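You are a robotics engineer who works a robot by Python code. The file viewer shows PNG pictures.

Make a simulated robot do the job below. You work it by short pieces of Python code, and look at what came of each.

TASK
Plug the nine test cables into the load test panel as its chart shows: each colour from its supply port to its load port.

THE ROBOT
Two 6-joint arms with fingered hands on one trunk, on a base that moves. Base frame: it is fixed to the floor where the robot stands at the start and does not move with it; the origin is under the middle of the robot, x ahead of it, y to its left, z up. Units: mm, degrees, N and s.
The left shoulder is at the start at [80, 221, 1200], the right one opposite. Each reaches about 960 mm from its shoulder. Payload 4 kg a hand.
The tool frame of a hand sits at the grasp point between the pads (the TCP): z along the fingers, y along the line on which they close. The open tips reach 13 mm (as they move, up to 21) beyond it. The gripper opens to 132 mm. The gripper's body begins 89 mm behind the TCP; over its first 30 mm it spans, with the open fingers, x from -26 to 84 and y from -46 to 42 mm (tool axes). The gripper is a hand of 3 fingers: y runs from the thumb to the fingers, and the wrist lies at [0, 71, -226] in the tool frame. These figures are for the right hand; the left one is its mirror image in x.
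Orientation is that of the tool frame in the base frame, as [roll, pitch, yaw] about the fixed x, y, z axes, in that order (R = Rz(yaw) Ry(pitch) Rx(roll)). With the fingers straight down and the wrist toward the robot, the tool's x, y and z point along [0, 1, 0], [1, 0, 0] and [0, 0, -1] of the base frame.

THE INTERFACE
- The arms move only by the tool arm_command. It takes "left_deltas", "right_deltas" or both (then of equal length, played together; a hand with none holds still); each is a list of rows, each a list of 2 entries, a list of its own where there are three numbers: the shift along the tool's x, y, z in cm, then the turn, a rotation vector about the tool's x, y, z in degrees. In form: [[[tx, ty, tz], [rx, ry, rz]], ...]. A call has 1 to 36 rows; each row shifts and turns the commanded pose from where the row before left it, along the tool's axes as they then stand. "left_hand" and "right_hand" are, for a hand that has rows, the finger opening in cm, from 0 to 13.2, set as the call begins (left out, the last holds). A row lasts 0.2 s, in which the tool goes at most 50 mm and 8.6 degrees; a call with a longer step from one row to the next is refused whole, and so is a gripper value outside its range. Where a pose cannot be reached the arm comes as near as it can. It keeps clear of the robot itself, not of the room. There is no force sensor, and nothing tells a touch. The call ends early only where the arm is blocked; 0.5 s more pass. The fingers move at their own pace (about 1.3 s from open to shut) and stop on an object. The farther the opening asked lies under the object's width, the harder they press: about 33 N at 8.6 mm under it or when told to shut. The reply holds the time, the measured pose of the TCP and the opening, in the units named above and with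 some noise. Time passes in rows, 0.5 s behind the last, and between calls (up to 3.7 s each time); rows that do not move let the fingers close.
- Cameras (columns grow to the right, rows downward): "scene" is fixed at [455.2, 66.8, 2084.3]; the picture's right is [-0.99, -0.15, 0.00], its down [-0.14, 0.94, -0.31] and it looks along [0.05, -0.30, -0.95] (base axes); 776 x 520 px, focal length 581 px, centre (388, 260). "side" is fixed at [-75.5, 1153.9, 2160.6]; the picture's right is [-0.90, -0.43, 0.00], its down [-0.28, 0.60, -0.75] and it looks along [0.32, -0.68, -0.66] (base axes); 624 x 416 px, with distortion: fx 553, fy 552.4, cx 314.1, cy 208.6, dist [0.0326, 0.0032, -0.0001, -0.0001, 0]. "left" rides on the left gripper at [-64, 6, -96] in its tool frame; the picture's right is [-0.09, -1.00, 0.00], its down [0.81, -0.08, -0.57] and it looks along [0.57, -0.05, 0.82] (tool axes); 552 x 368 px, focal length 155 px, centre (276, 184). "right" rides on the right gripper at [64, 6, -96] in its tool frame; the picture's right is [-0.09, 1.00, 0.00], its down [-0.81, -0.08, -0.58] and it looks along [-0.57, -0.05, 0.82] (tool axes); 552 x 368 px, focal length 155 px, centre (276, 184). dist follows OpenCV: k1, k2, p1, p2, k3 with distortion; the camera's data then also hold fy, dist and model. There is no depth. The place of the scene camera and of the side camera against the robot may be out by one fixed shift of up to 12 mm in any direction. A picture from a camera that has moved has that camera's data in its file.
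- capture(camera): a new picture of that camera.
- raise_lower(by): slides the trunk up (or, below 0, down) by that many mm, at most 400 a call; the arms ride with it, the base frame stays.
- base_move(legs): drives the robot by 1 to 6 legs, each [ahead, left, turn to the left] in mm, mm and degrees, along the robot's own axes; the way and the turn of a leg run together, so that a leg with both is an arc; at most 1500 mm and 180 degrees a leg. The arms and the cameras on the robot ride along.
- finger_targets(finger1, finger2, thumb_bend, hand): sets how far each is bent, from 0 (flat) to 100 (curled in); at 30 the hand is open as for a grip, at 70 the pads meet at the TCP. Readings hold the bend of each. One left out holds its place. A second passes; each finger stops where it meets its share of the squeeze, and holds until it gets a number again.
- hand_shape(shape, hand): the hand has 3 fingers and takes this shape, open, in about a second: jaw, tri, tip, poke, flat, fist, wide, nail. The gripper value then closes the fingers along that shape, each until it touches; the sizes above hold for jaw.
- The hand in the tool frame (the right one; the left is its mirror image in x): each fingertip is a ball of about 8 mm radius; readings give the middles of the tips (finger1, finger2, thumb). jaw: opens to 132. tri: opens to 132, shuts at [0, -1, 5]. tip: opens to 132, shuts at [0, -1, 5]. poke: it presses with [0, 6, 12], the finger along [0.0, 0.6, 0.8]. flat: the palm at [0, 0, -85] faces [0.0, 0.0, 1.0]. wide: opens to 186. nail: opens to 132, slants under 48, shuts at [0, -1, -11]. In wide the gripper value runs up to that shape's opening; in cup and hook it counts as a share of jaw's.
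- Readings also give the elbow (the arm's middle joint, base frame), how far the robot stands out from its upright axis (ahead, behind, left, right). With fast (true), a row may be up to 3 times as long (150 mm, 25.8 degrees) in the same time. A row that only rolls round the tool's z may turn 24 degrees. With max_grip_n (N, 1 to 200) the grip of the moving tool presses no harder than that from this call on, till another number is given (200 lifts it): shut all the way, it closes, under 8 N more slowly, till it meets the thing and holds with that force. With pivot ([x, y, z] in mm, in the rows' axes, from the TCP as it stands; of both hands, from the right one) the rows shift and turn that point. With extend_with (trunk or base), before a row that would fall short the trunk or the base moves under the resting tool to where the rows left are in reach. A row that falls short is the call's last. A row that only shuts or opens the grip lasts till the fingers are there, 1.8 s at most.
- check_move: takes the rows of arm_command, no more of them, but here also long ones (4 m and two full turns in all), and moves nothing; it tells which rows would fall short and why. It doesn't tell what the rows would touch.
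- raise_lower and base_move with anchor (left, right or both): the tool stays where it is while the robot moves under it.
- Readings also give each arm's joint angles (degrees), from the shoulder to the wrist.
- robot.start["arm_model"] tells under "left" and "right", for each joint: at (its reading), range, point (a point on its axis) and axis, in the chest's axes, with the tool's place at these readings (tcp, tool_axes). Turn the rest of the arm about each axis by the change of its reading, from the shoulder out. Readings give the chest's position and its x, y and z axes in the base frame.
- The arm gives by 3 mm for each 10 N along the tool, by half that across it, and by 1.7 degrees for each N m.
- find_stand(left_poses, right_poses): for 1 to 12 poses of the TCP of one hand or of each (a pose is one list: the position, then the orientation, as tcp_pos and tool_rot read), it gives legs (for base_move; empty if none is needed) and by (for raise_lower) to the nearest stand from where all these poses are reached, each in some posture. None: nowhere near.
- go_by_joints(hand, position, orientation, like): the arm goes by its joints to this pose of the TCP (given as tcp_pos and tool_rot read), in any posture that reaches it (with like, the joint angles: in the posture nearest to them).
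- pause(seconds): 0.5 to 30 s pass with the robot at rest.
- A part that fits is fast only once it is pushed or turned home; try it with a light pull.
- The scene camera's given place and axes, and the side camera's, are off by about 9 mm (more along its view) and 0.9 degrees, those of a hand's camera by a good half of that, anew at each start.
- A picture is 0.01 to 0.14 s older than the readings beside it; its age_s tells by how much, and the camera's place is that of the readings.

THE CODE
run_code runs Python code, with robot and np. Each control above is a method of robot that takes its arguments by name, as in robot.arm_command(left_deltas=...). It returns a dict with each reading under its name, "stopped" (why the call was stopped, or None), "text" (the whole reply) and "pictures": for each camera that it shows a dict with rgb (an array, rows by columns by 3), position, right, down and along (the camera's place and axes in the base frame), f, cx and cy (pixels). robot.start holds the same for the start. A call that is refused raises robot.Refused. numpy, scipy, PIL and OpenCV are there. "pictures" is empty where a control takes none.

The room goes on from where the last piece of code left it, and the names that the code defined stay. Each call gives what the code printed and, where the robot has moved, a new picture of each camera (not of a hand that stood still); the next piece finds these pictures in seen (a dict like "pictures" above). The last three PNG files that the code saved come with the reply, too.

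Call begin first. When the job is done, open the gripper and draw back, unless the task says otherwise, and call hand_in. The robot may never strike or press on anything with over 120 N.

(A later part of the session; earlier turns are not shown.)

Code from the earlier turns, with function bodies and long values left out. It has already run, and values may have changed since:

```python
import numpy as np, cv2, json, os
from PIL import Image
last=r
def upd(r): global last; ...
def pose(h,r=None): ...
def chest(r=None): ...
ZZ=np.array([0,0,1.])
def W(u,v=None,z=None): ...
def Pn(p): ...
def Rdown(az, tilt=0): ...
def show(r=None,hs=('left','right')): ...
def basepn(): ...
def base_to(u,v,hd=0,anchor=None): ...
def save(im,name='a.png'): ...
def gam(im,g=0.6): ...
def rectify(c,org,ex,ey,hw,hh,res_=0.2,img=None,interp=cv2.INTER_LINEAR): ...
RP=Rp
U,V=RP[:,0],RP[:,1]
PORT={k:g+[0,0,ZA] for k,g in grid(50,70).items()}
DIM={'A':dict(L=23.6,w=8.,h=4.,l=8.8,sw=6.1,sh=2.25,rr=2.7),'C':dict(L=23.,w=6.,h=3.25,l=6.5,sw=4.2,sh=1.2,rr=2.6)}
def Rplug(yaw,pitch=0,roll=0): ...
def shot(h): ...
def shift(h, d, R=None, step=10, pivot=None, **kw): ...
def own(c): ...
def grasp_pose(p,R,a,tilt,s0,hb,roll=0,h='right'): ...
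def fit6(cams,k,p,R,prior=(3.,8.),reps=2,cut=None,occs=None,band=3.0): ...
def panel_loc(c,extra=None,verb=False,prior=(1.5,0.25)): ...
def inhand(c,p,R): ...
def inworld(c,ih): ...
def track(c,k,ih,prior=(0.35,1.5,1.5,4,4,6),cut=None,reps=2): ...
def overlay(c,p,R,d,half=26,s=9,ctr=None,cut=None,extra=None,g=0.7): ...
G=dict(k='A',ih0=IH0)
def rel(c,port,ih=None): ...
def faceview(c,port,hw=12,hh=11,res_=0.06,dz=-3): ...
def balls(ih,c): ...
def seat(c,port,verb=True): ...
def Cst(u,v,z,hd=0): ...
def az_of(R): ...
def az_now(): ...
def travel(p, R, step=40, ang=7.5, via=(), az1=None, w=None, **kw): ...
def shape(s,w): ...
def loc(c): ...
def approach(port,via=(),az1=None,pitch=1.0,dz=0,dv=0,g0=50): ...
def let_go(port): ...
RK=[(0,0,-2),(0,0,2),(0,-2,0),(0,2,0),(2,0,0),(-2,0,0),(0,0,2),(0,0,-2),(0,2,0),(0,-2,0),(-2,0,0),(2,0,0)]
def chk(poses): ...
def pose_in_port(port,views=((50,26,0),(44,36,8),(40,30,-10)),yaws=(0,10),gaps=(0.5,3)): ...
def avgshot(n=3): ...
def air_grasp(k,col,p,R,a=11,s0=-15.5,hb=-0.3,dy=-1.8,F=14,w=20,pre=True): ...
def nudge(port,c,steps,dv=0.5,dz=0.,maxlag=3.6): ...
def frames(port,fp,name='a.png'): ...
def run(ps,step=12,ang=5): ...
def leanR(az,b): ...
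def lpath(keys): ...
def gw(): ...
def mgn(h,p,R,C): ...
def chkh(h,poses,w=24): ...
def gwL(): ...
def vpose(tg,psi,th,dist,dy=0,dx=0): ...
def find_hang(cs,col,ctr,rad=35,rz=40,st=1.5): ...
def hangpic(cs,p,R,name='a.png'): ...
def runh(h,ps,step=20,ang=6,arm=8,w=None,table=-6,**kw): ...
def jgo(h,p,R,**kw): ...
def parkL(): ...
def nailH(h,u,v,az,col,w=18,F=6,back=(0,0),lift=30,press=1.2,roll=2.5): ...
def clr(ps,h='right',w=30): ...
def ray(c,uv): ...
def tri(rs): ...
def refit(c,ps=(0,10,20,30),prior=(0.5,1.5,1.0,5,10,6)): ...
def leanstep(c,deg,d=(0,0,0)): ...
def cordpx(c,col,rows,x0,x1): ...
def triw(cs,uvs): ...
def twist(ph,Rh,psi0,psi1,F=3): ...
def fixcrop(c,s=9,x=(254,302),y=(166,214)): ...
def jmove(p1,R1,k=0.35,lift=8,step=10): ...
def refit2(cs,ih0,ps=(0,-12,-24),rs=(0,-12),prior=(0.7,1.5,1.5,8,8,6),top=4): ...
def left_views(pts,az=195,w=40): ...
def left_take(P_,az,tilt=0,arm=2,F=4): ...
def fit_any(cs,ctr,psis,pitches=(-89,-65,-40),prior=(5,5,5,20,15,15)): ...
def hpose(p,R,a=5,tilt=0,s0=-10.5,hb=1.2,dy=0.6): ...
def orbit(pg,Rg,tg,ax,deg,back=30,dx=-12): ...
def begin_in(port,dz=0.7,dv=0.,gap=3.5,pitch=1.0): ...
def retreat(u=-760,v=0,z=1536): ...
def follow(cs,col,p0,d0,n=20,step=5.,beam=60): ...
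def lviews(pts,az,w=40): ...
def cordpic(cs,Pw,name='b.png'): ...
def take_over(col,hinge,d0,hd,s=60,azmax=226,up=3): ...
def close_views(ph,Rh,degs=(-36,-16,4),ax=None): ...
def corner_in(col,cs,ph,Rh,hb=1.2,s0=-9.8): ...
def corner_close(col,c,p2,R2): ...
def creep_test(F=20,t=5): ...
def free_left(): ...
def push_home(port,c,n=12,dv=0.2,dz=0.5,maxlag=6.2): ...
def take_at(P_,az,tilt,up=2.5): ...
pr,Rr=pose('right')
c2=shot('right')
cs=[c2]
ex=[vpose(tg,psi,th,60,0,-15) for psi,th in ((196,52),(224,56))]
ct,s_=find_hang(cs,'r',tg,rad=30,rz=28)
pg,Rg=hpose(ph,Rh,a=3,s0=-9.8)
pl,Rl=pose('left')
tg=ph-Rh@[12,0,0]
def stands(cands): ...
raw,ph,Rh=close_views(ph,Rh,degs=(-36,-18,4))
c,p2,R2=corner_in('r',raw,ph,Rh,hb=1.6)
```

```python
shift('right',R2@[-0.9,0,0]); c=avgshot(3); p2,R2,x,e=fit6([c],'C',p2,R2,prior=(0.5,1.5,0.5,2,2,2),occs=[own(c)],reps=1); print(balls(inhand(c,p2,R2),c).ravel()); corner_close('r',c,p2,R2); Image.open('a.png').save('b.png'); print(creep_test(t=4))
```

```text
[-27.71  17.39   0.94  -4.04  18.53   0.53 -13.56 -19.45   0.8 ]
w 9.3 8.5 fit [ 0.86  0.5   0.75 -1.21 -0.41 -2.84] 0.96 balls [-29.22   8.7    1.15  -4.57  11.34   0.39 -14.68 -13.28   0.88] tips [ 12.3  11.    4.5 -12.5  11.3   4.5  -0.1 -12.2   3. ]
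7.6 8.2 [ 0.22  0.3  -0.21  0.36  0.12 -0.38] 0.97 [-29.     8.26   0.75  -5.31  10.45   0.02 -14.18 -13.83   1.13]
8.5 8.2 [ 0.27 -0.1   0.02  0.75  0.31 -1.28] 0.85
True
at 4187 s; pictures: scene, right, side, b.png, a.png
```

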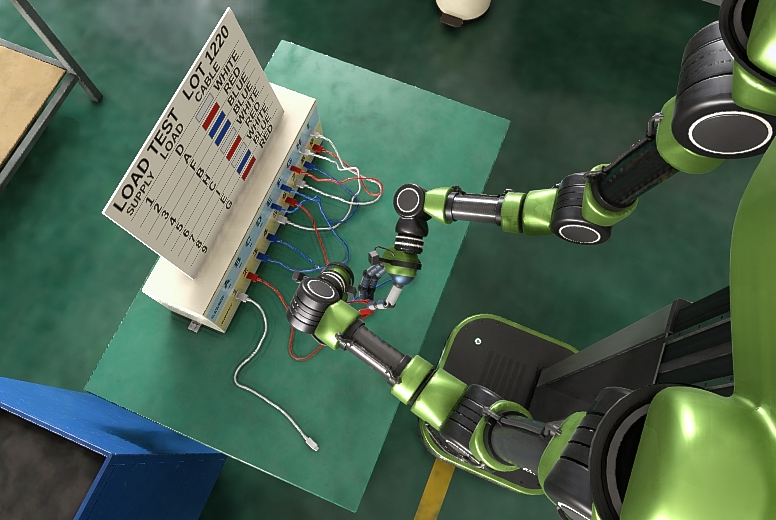

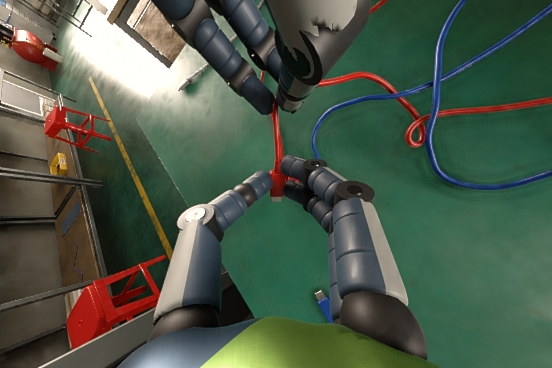

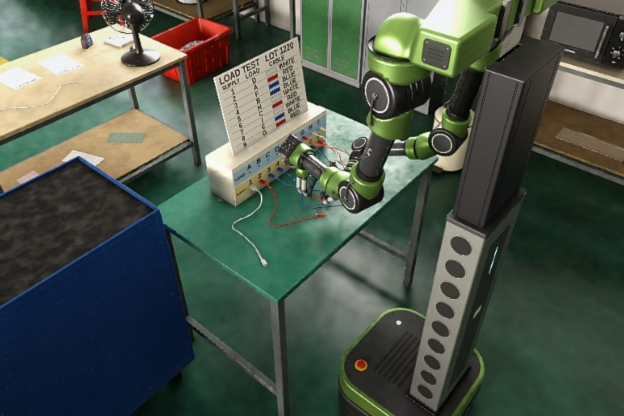

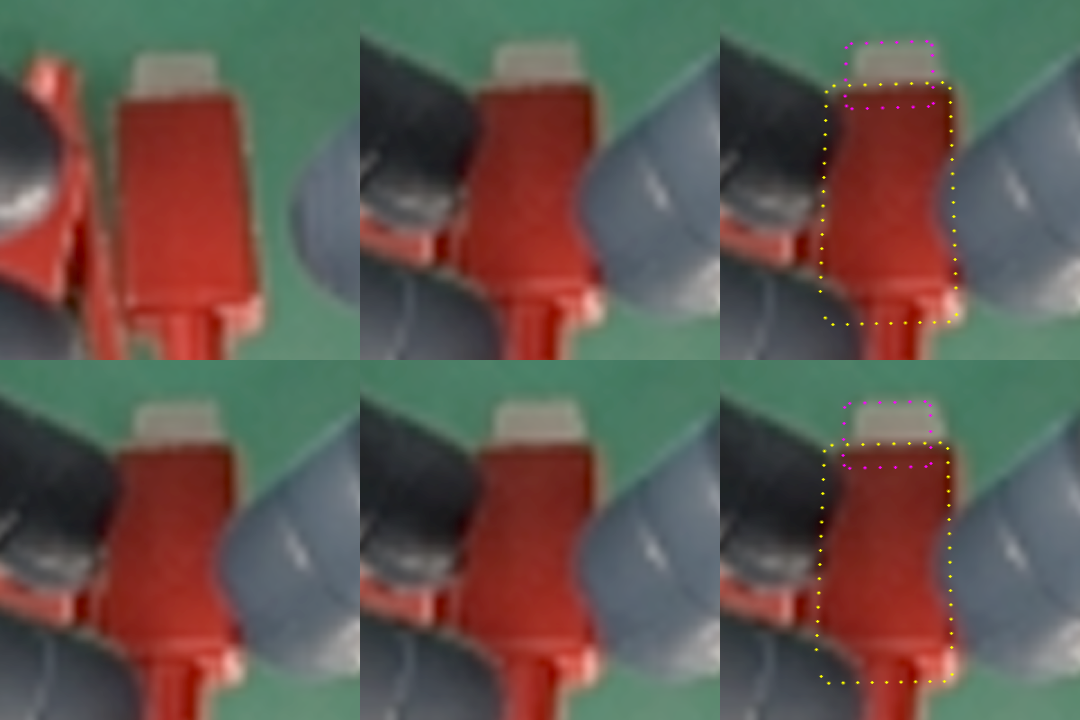

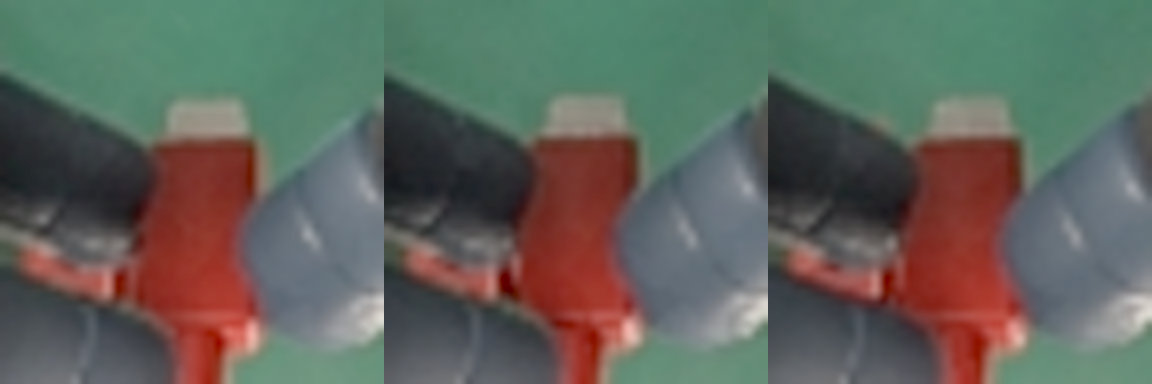

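```python
free_left(); parkL(); cs_=[shot('right')]; jmove(W(-240,112,885),leanR(60,24),k=0.2); cs_.append(shot('right'))
upd(robot.raise_lower(by=float(1586-last['chest position'][2]),anchor='right')); base_to(-600,185,anchor='right'); print(basepn(),az_now())
ps=lpath([(-205,105,900,95,23),(-170,95,915,135,22)]); print(chk(ps)); run(ps,step=8,ang=5); cs_.append(shot('right')); print(gw())
for q in cs_: ih,x,e=track(q,'C',G['ih'],prior=(0.5,1.5,0.8,4,4,6)); print(x,round(e,2))
save(np.hstack([fixcrop(q,8) for q in cs_]))
```

```text
{'joint': 25, 'table': 157, 'panel': 161, 'arm': 42} [-287.  543. 1033.] lowest 982.0
[-29.   7.   0.  80.  22. -89.  54.] {'joint': 22, 'table': 44, 'panel': 198, 'arm': 273} every row is in reach

(array([-603.69,  185.82]), np.float64(-0.2907363450405107)) 62.10926365495948
{'joint': 9, 'table': 65, 'panel': 131, 'arm': 277}
8.2
[ 0.21 -0.05  0.17  1.14  0.32 -1.65] 0.89
[ 0.32 -0.22 -0.09 -2.3  -0.88 -2.16] 0.93
[ 0.55  0.25 -0.34  0.58  2.55 -0.96] 1.06
at 4209 s; pictures: scene, right, left, side, b.png, a.png
```

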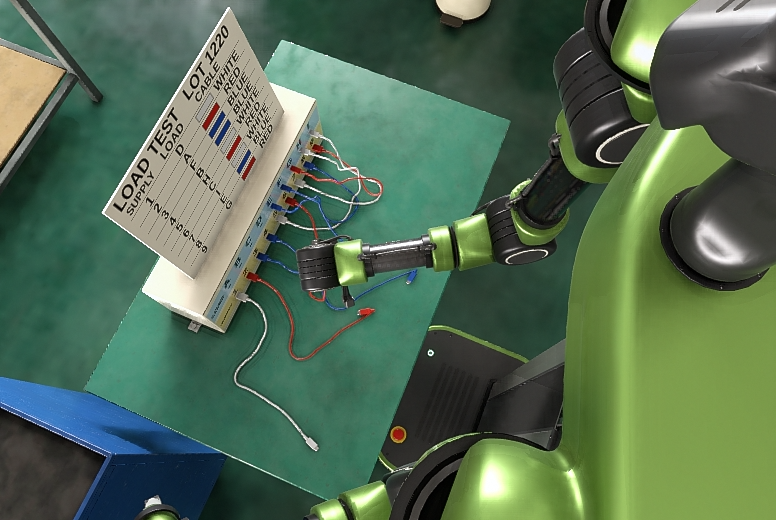

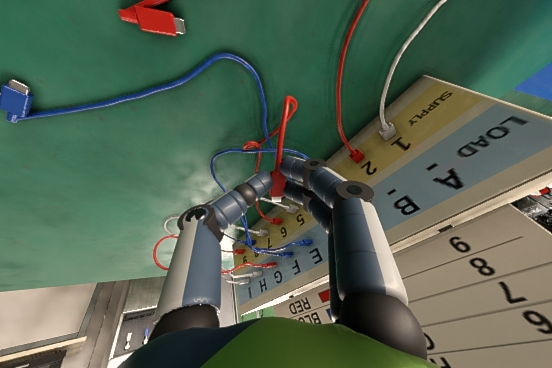

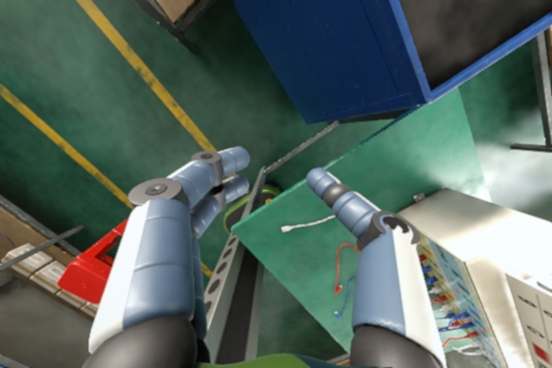

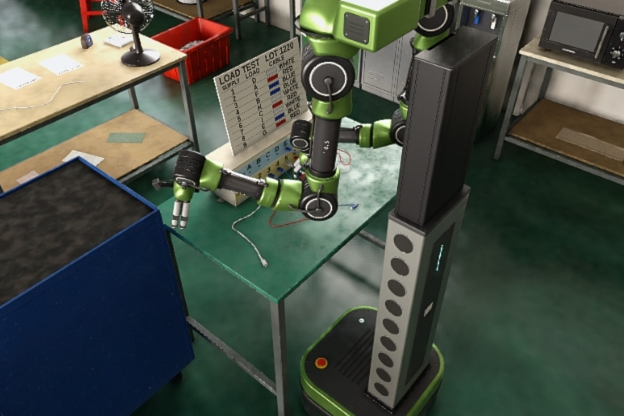

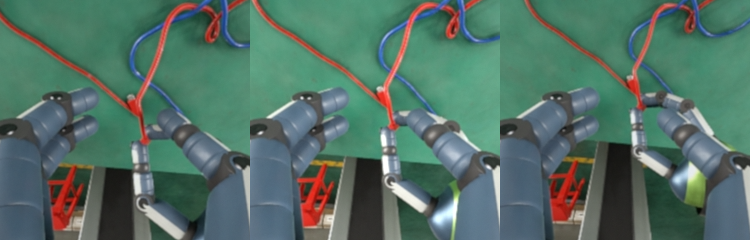

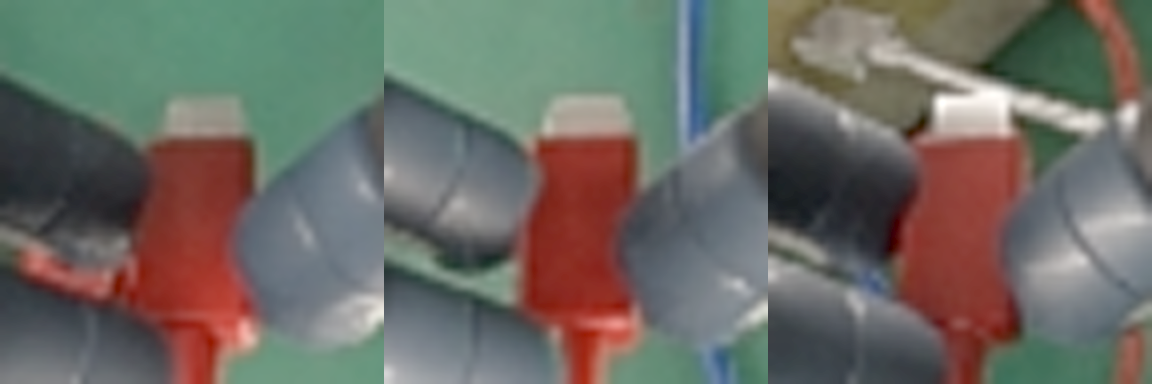

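```python
run(lpath([(-130,100,916,178,10)]),step=8,ang=5); ca=shot('right'); run(lpath([(-85,100,917,180,5)]),step=7,ang=5); cb=shot('right'); print(gw())
for q in (ca,cb): ih,x,e=track(q,'C',G['ih'],prior=(0.5,1.5,0.8,4,4,6)); print(x,round(e,2))
save(np.hstack([cv2.resize(q['rgb'][0:260,130:420],None,fx=2.2,fy=2.2,interpolation=cv2.INTER_CUBIC) for q in (ca,cb)]))
```

```text
8.2
[ 0.03  0.1   0.29 -1.29  1.09 -1.1 ] 1.01
[ 0.25  0.26  0.03 -0.91  0.15 -0.02] 1.04
at 4214 s; pictures: scene, right, side, a.png
```

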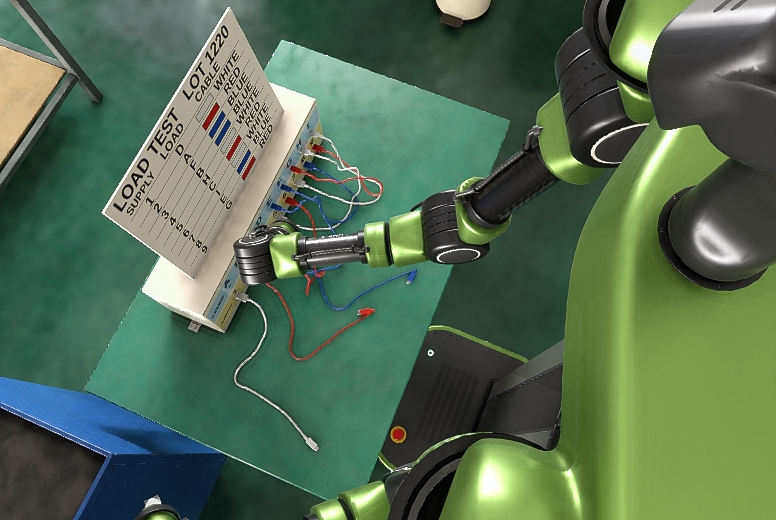

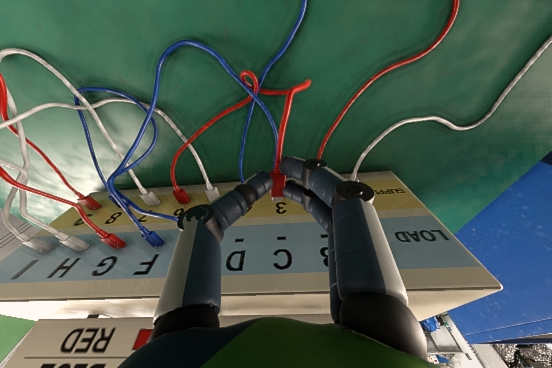

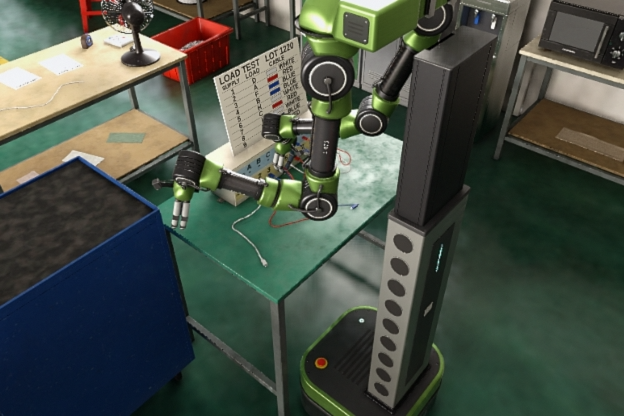

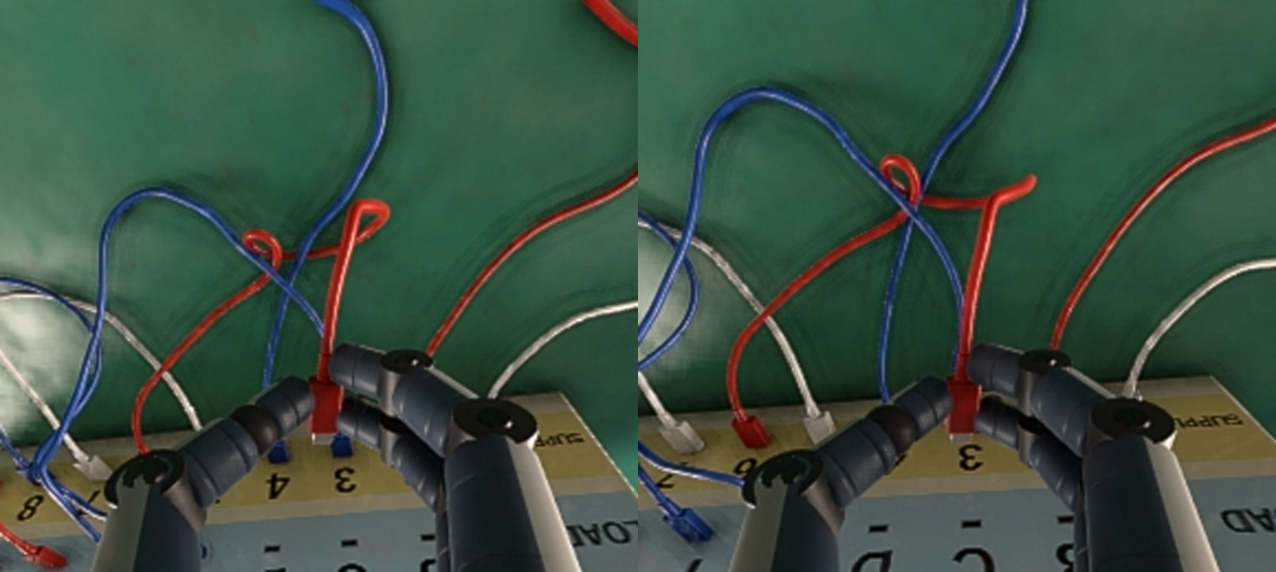

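```python
G['ih0']=G['ih']=G['fit']=ih; c=approach('C',g0=34); print(rel(c,'C')); save(np.hstack([overlay(c,*inworld(c,G['ih']),d,half=30,s=7) for d in (None,DIM['C'])]),'b.png')
c=begin_in('C',dz=0.6); c=nudge('C',c,[(0,0,0)]*7,dv=0.1,dz=0.6,maxlag=2.6); c=nudge('C',c,RK[:4],dv=0.2,dz=0.6,maxlag=3.4); frames('C',G['fp'])
```

```text
in hand [ 0.05 -0.28  0.27 -1.39 -0.5  -0.66] 1.04 w 8.2
  in hand [ 0.12 -0.4   0.67 -0.92  0.25 -0.7 ] 0.92 w 8.2
  front extents at home [ 1.92  1.86  2.28  6.41 13.69] f0 -1.15
[-15.3    0.11   0.07  -0.08   0.64   0.24]
  servo [-2.93 -0.    0.69 -0.08  0.71  0.22]
code273:3: RuntimeWarning: invalid value encountered in log
  z,pr=face_prof(c,port); pr=pr+3; col=G['col']; s=np.log(pr[:,0]/pr[:,1]) if col!='b' else np.log(pr[:,2]/pr[:,1]); s=ndi.gaussian_filter1d(s,3)
[-3.0 0.2 0.9 g8.3 L1.0] [-1.9 0.2 1.0 g8.3 L0.8] [-0.8 0.1 0.5 g7.8 L0.6] [-0.3 0.1 0.5 g7.3 L0.9] [-0.0 0.0 0.5 g7.2 L1.6] [0.4 0.0 0.3 g6.8 L2.0] [0.5 0.0 0.3 g6.8 L2.6] w 8.2
[0.7 -0.1 0.4 g6.5 L3.1] [0.9 -0.1 0.1 g6.5 L3.3] [1.0 -0.1 0.4 g6.4 L3.2] [1.2 0.2 0.2 g6.3 L3.2] w 8.3
at 4223 s; pictures: scene, right, side, b.png, a.png
```

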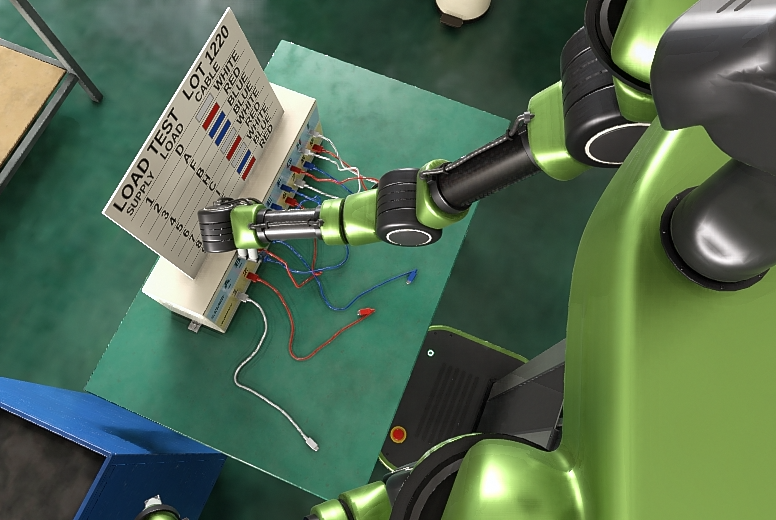

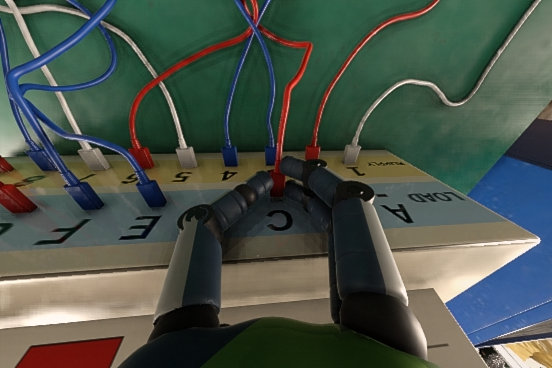

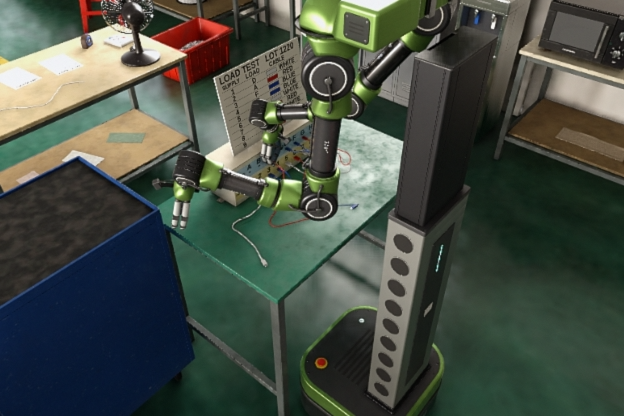

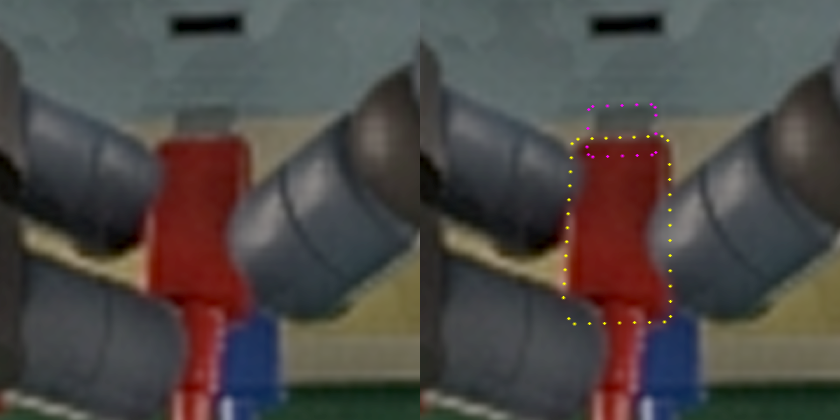

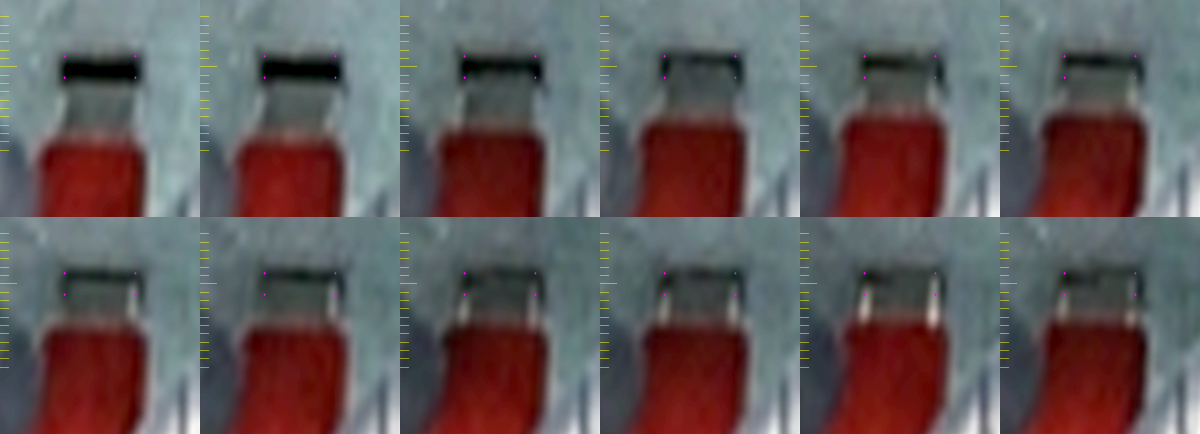

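```python
G['fp']=[c]; c=nudge('C',c,RK[4:11],dv=0.0,dz=0.9,maxlag=4.3); frames('C',G['fp']); ih,x,e=track(c,'C',G['ih'],prior=(1,1.5,0.8,4,4,6),cut=4); print(x,e)
```

```text
[1.8 0.1 0.7 g5.6 L3.5] [2.1 0.2 0.6 g5.4 L4.0] [2.1 0.1 0.7 g5.3 L4.3] [2.3 0.4 0.7 g5.3 L4.2] [2.5 0.1 0.1 g4.8 L4.1] [2.4 0.2 1.0 g4.9 L4.3] [2.6 0.2 1.0 g5.0 L4.2] w 8.2
[-0.36 -0.   -0.21  0.49 -0.65 -0.63] 0.8917854896933055
at 4228 s; pictures: scene, side, a.png
```

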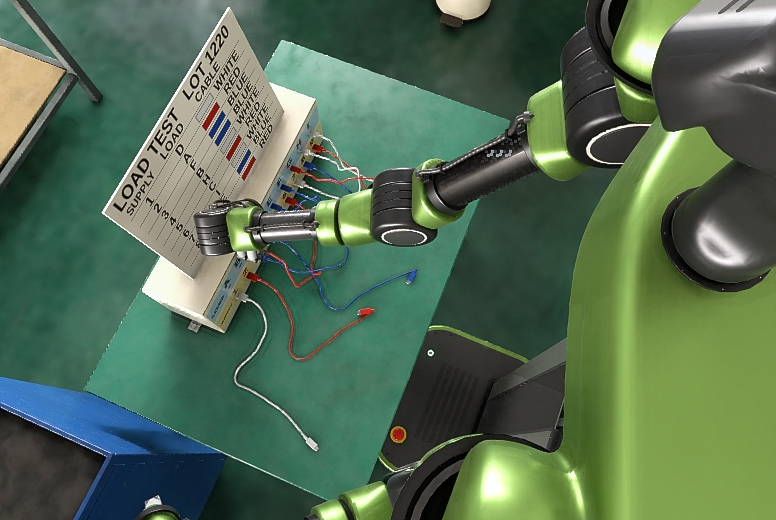

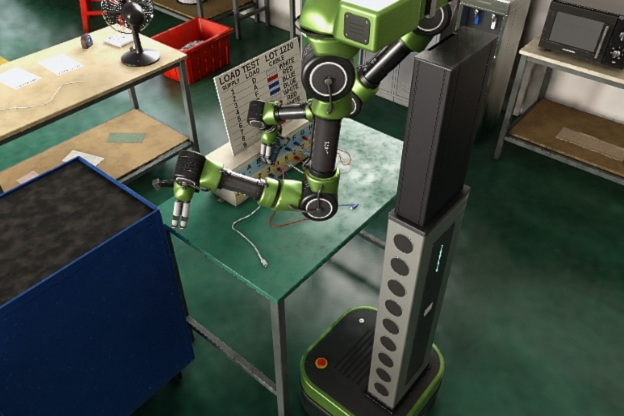

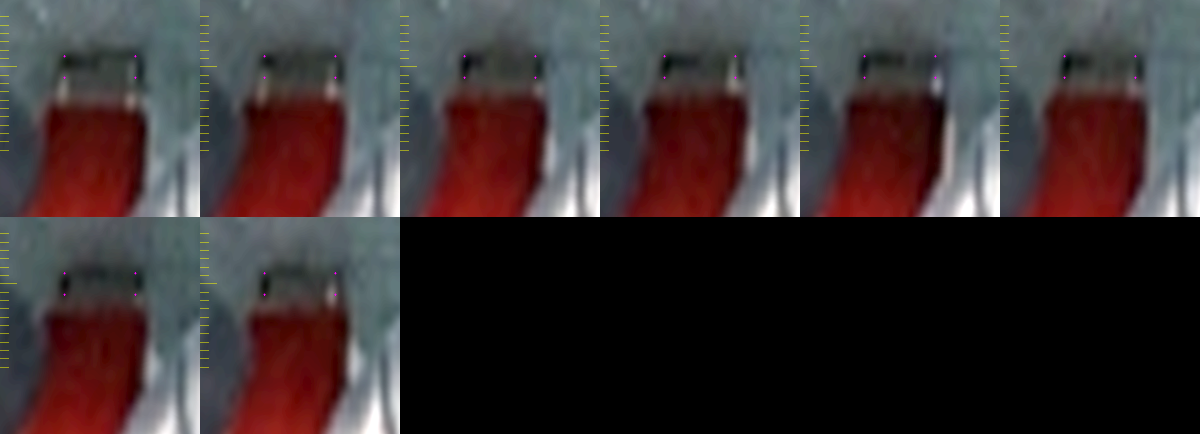

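```python
c=push_home('C',c,dv=0.4,dz=0.6)
if rel(c,'C')[0]>5.2: print(let_go('C')); p,R=pose_in_port('C'); save(np.hstack(G['ppics']),'b.png')
```

```text
[2.6 0.2 0.6 g4.9 L5.0] [2.9 -0.0 0.4 g4.7 L5.7] w 8.7
[3.0 0.3 0.1 g4.7 L6.0] [3.1 0.2 0.3 g4.7 L6.1] w 8.7
[3.2 0.2 0.5 g4.4 L6.2] [3.2 0.2 0.6 g4.6 L6.2] w 8.7
[3.4 0.2 0.7 g4.7 L6.1] [3.4 0.3 0.4 g4.3 L6.1] w 8.7
[3.6 0.1 0.6 g4.2 L6.0] [3.8 0.5 0.4 g4.3 L5.9] w 8.8
[4.2 0.3 0.7 g3.9 L5.9] [4.5 0.4 0.4 g3.5 L5.9] w 8.8
[5.2 0.5 0.8 g2.4 L5.4] [5.5 0.3 0.8 g2.0 L5.9] w 8.8
[5.5 0.3 0.4 g1.9 L6.2] [5.7 0.3 0.6 g1.8 L6.1] w 8.8
[5.4 0.2 0.2 g1.8 L6.5] [5.7 0.3 0.5 g1.8 L6.2] w 8.8
seat C [-0.24 -0.04  0.01] [-1.55  0.11 -0.17] 0.95
-0.24258771042674288
C 0.96 [-0.88  0.1   0.21] [-3.22  0.69 -2.23]
at 4250 s; pictures: scene, right, side, a.png, b.png
```

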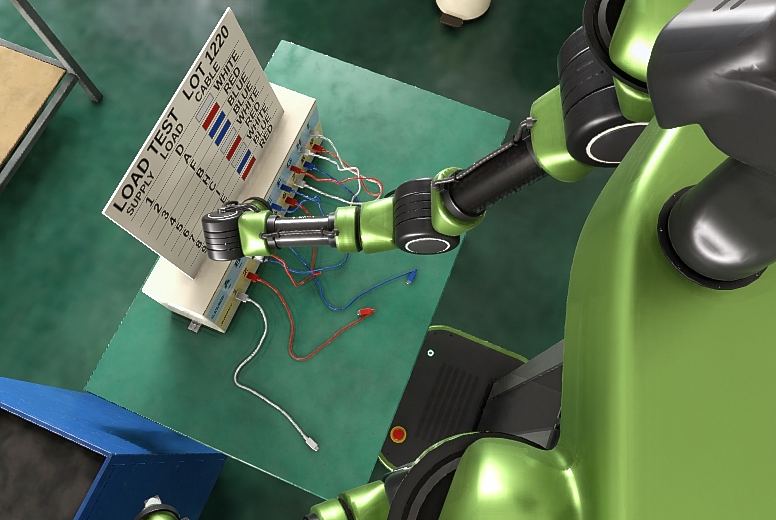

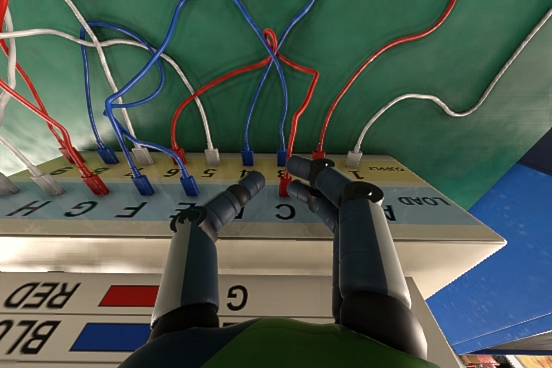

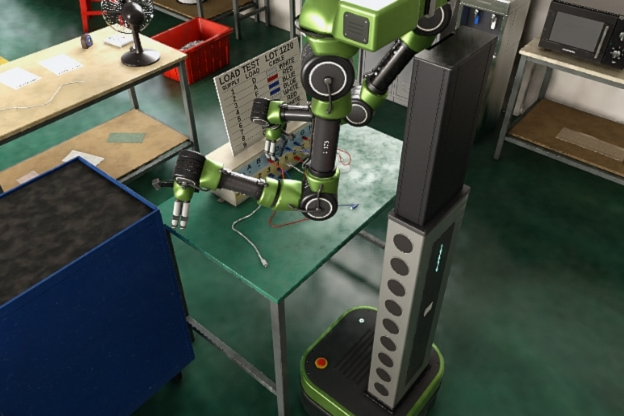

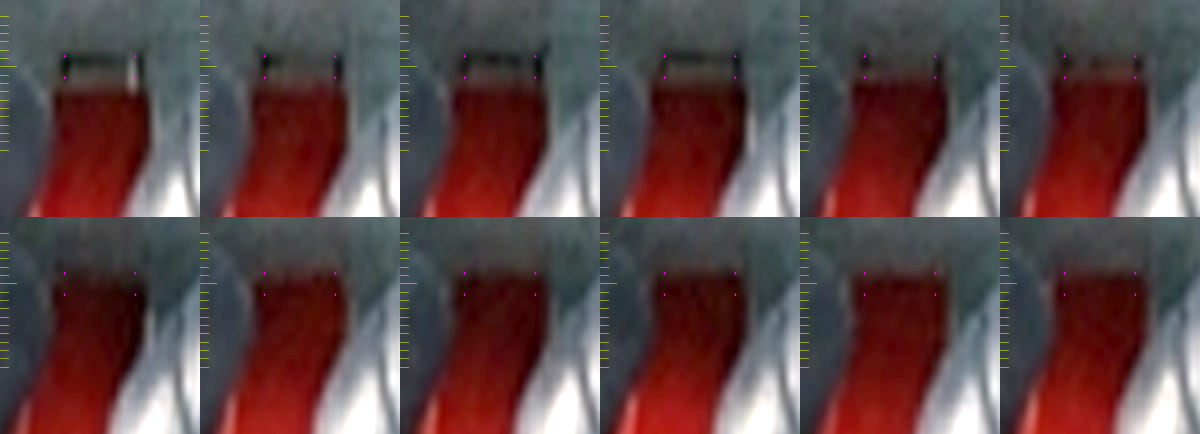

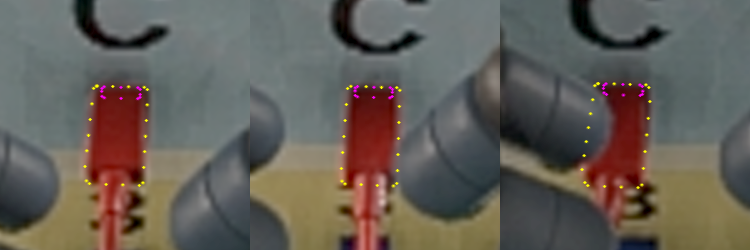

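```python
def steep(pt,first=False,k=None):
    p_=W(PORT[pt]+[-26,0,62]); travel(p_,Rdown(182),az1=182,step=20,via=[W(np.r_[Pn(pose('right')[0])[:2],985])] if first else ()); q=panel_loc(shot('right')); ps_,Rs_=seat(q,pt); return q,ps_,Rs_
ims=[]
for i,pt in enumerate('CEF'):
    q,ps_,Rs_=steep(pt,i==0); ims.append(cv2.resize(faceview(q,pt,hw=12,hh=20,dz=-10),(240,400))); 
save(np.hstack(ims),'c.png')
```

```text
seat C [-0.69 -0.32  0.03] [-3.26  0.15  0.13] 0.89
seat E [-0.15  0.1   0.01] [ 0.74  0.04 -0.07] 0.71
seat F [-0.47  0.08  0.03] [-0.9   0.28 -0.27] 0.76
at 4254 s; pictures: scene, right, side, c.png
```

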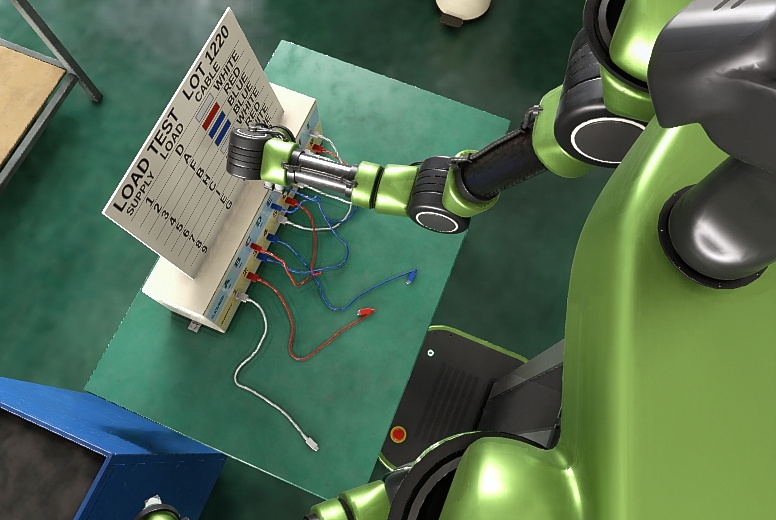

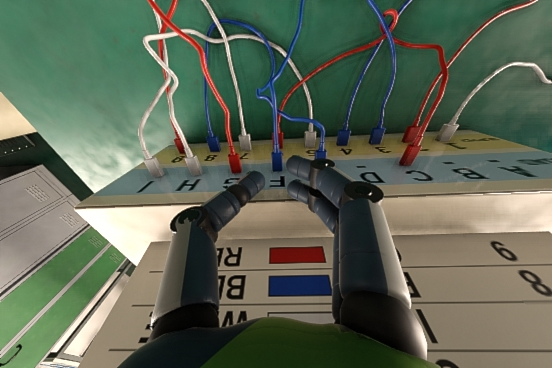

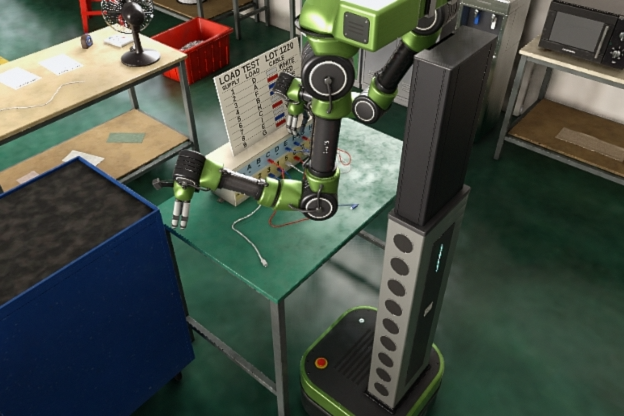

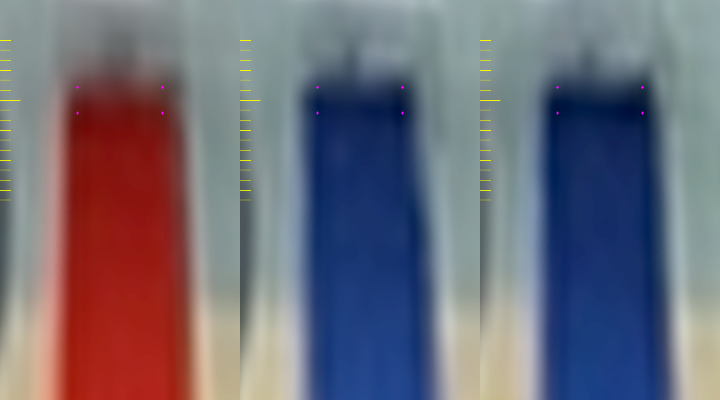

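```python
def press_again(port,col,yaw=0,gap=0.5,n=8,maxlag=6.3,F=20):
    p,R=W(PORT[port]+[-gap,0,0]),Rplug(yaw); pg,Rg=grasp_pose(p,R,10,3,-16.5,1.0,0); z0=max(985,Pn(pose('right')[0])[2])
    travel(pg+ZZ*30-U*4,Rg,via=[W(np.r_[Pn(pose('right')[0])[:2],z0]),W(np.r_[Pn(pg)[:2]-[4,0],z0])],az1=az_of(Rg)%360,step=20); assert last['right_shape']=='jaw'
    air_grasp('C',col,p,R,a=10,s0=-16.5,hb=1.0,dy=0,F=F); c=G['c']; r0=rel(c,port); print('start',r0); G['ucmd']=r0[0]; G['fp']=[c]
    c=nudge(port,c,[(0,0,0)]*5+RK[:n],dv=r0[1],dz=r0[2],maxlag=maxlag); frames(port,[G['fp'][0]]+G['fp'][-11:]); return c
c=press_again('C','r',yaw=-2,gap=0.7); print(let_go('C')); q,ps_,Rs_=steep('C',True)
```

```text
err [ 0.24  0.34  0.06 -0.01  0.05  0.26] moved [-0.06  0.01 -0.01 -0.6  -0.39 -0.46] 0.81
w 5.8 fit [ 0.21  0.48  0.65 -1.05 -1.42  4.35] 0.87 balls [-35.16   9.82  -0.22 -11.4   12.12   1.24 -20.89 -12.07   0.6 ]
start [ 5.53  0.52  0.38  1.81  1.67 -1.74]
[5.6 0.4 0.2 g1.9 L0.8] [5.8 0.4 0.3 g1.8 L1.6] [5.9 0.2 0.0 g1.9 L2.3] [6.0 0.2 -0.0 g1.9 L3.1] [6.1 0.2 0.1 g1.7 L3.9] [6.5 0.4 0.1 g1.3 L4.4] [7.0 0.5 0.1 g1.1 L4.8] [7.2 0.4 0.6 g1.3 L5.6] [7.5 0.2 0.0 g1.1 L6.0] [7.6 0.1 -0.2 g1.1 L6.2] [7.7 0.2 0.2 g1.0 L6.2] [7.7 0.6 0.2 g0.7 L6.3] [7.7 0.2 0.2 g1.0 L6.3] w 6.3
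seat C [-0.63 -0.04  0.02] [-0.18  0.2   0.26] 0.91
-0.6315670910168293
seat C [-0.33  0.07  0.  ] [-0.75 -0.01 -0.15] 0.75
at 4276 s; pictures: scene, right, side, a.png
```

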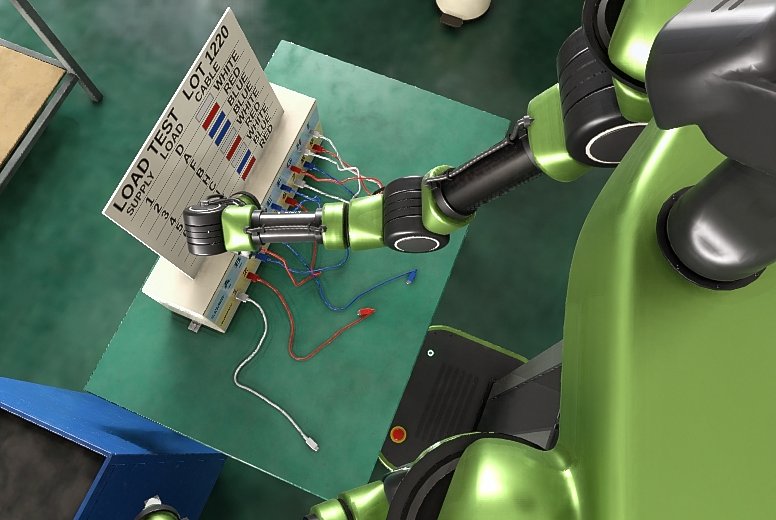

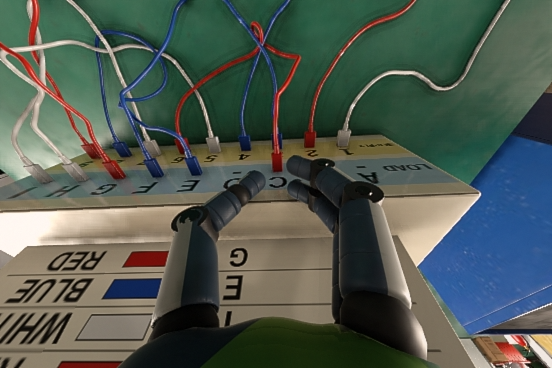

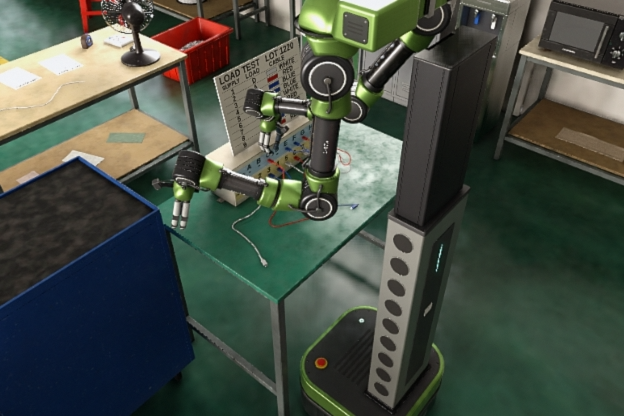

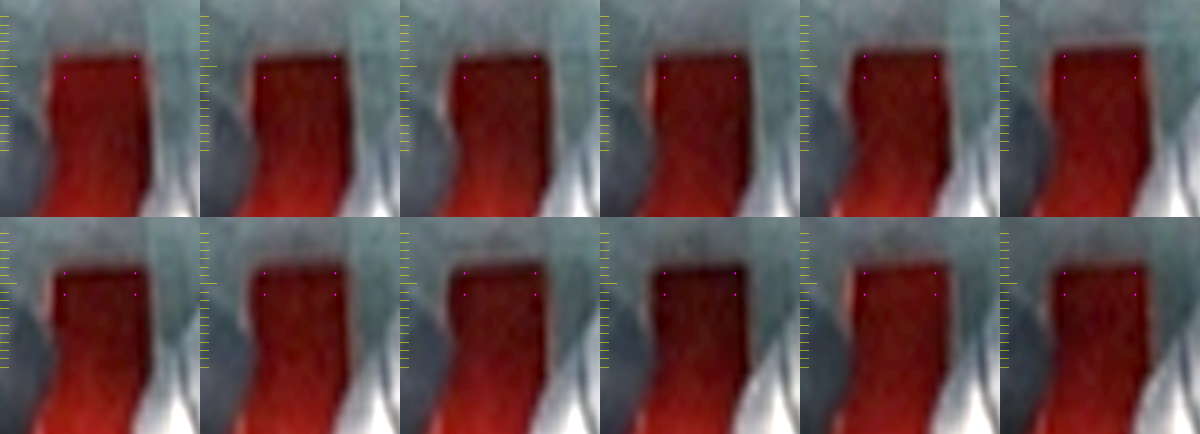

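```python
retreat(-740,100); shape('nail',30); jgo('right',W(-330,-25,865),Rdown(55)); ca=loc(shot('right')); runh('right',[(W(-300,60,875),Rdown(55)),(W(-290,95,865),Rdown(55))],step=25); cb=loc(shot('right'))
def tv(c,u,v,h=70,res_=0.25):
    im=np.ascontiguousarray(gam(rectify(c,W(u,v,803),-V,-U,h,h,res_,interp=cv2.INTER_CUBIC)[0],0.8).astype(np.uint8))
    for a in range(-500,600,20):
        x=int((v+h-a)/res_); y=int((u+h-a)/res_)
        if 0<=x<im.shape[1]: cv2.line(im,(x,0),(x,8),(255,255,0)); cv2.putText(im,str(a),(x-12,20),0,0.38,(255,255,0))
        if 0<=y<im.shape[0]: cv2.line(im,(0,y),(8,y),(255,255,0)); cv2.putText(im,str(a),(10,y+4),0,0.38,(255,255,0))
    return im
save(np.hstack([tv(ca,-305,15),tv(cb,-255,140)]))
```

```text
R {'joint': 12, 'table': 141, 'panel': 209, 'arm': 276} [-305. -127.  969.] lowest 965.0
at 4295 s; pictures: scene, right, left, side, a.png
```

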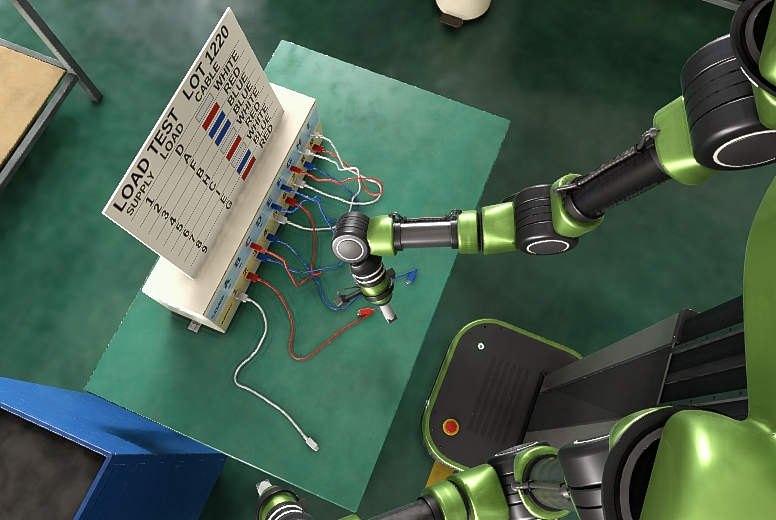

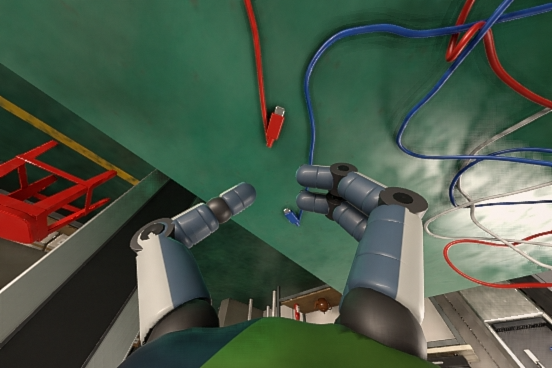

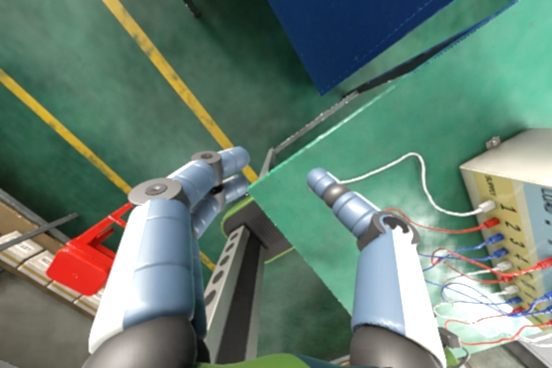

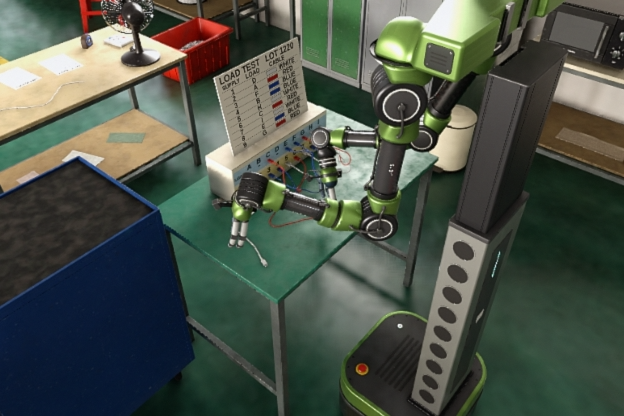

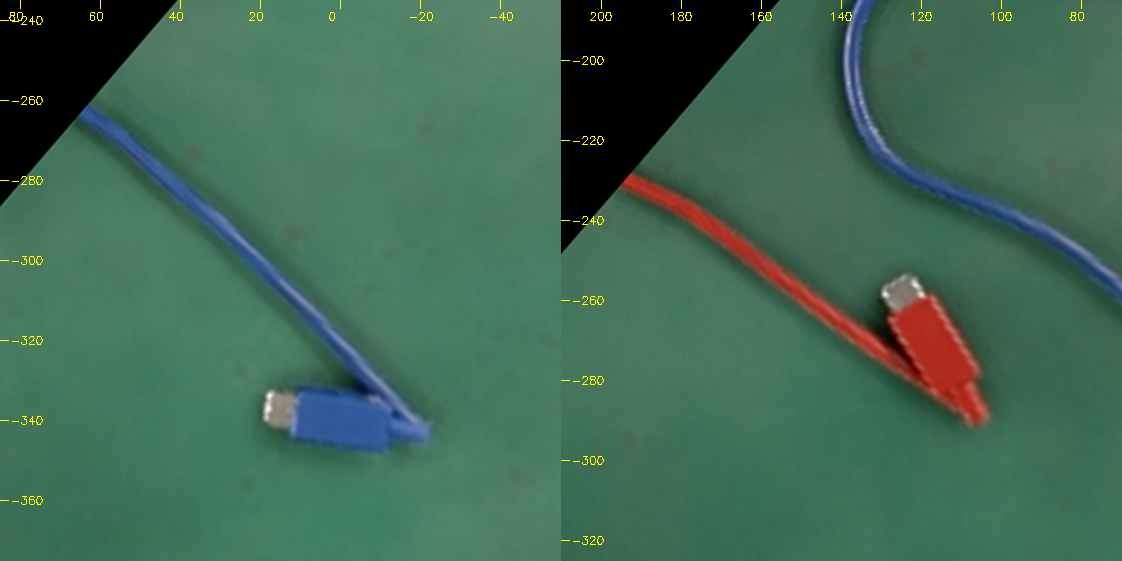

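```python
runh('right',[(W(-305,19,870),Rdown(47))],step=25); nailH('right',-305,19,47,'b',lift=25); shift('right',ZZ*25+RP@[6,6,0],step=6); upd(robot.pause(seconds=1)); c3=shot('right'); save(cv2.resize(c3['rgb'][60:300,160:400],None,fx=3,fy=3,interpolation=cv2.INTER_CUBIC),'b.png'); print(Pn(c3['tp']))
```

```text
cord off [ 1.75 -1.64] 239.0
802.7/802.2 801.7/800.5 801.0/800.1 798.3/798.5 797.7/797.7 797.5/797.5
[ 11.9   7.5 -10.8 -12.1   7.5 -10.7   0.1 -10.5 -12.7]
[ 11.8   3.2 -10.5 -12.4   3.4  -9.5   0.   -6.4 -12.1]
[-297.66   23.91  844.03]
at 4309 s; pictures: scene, right, side, a.png, b.png
```

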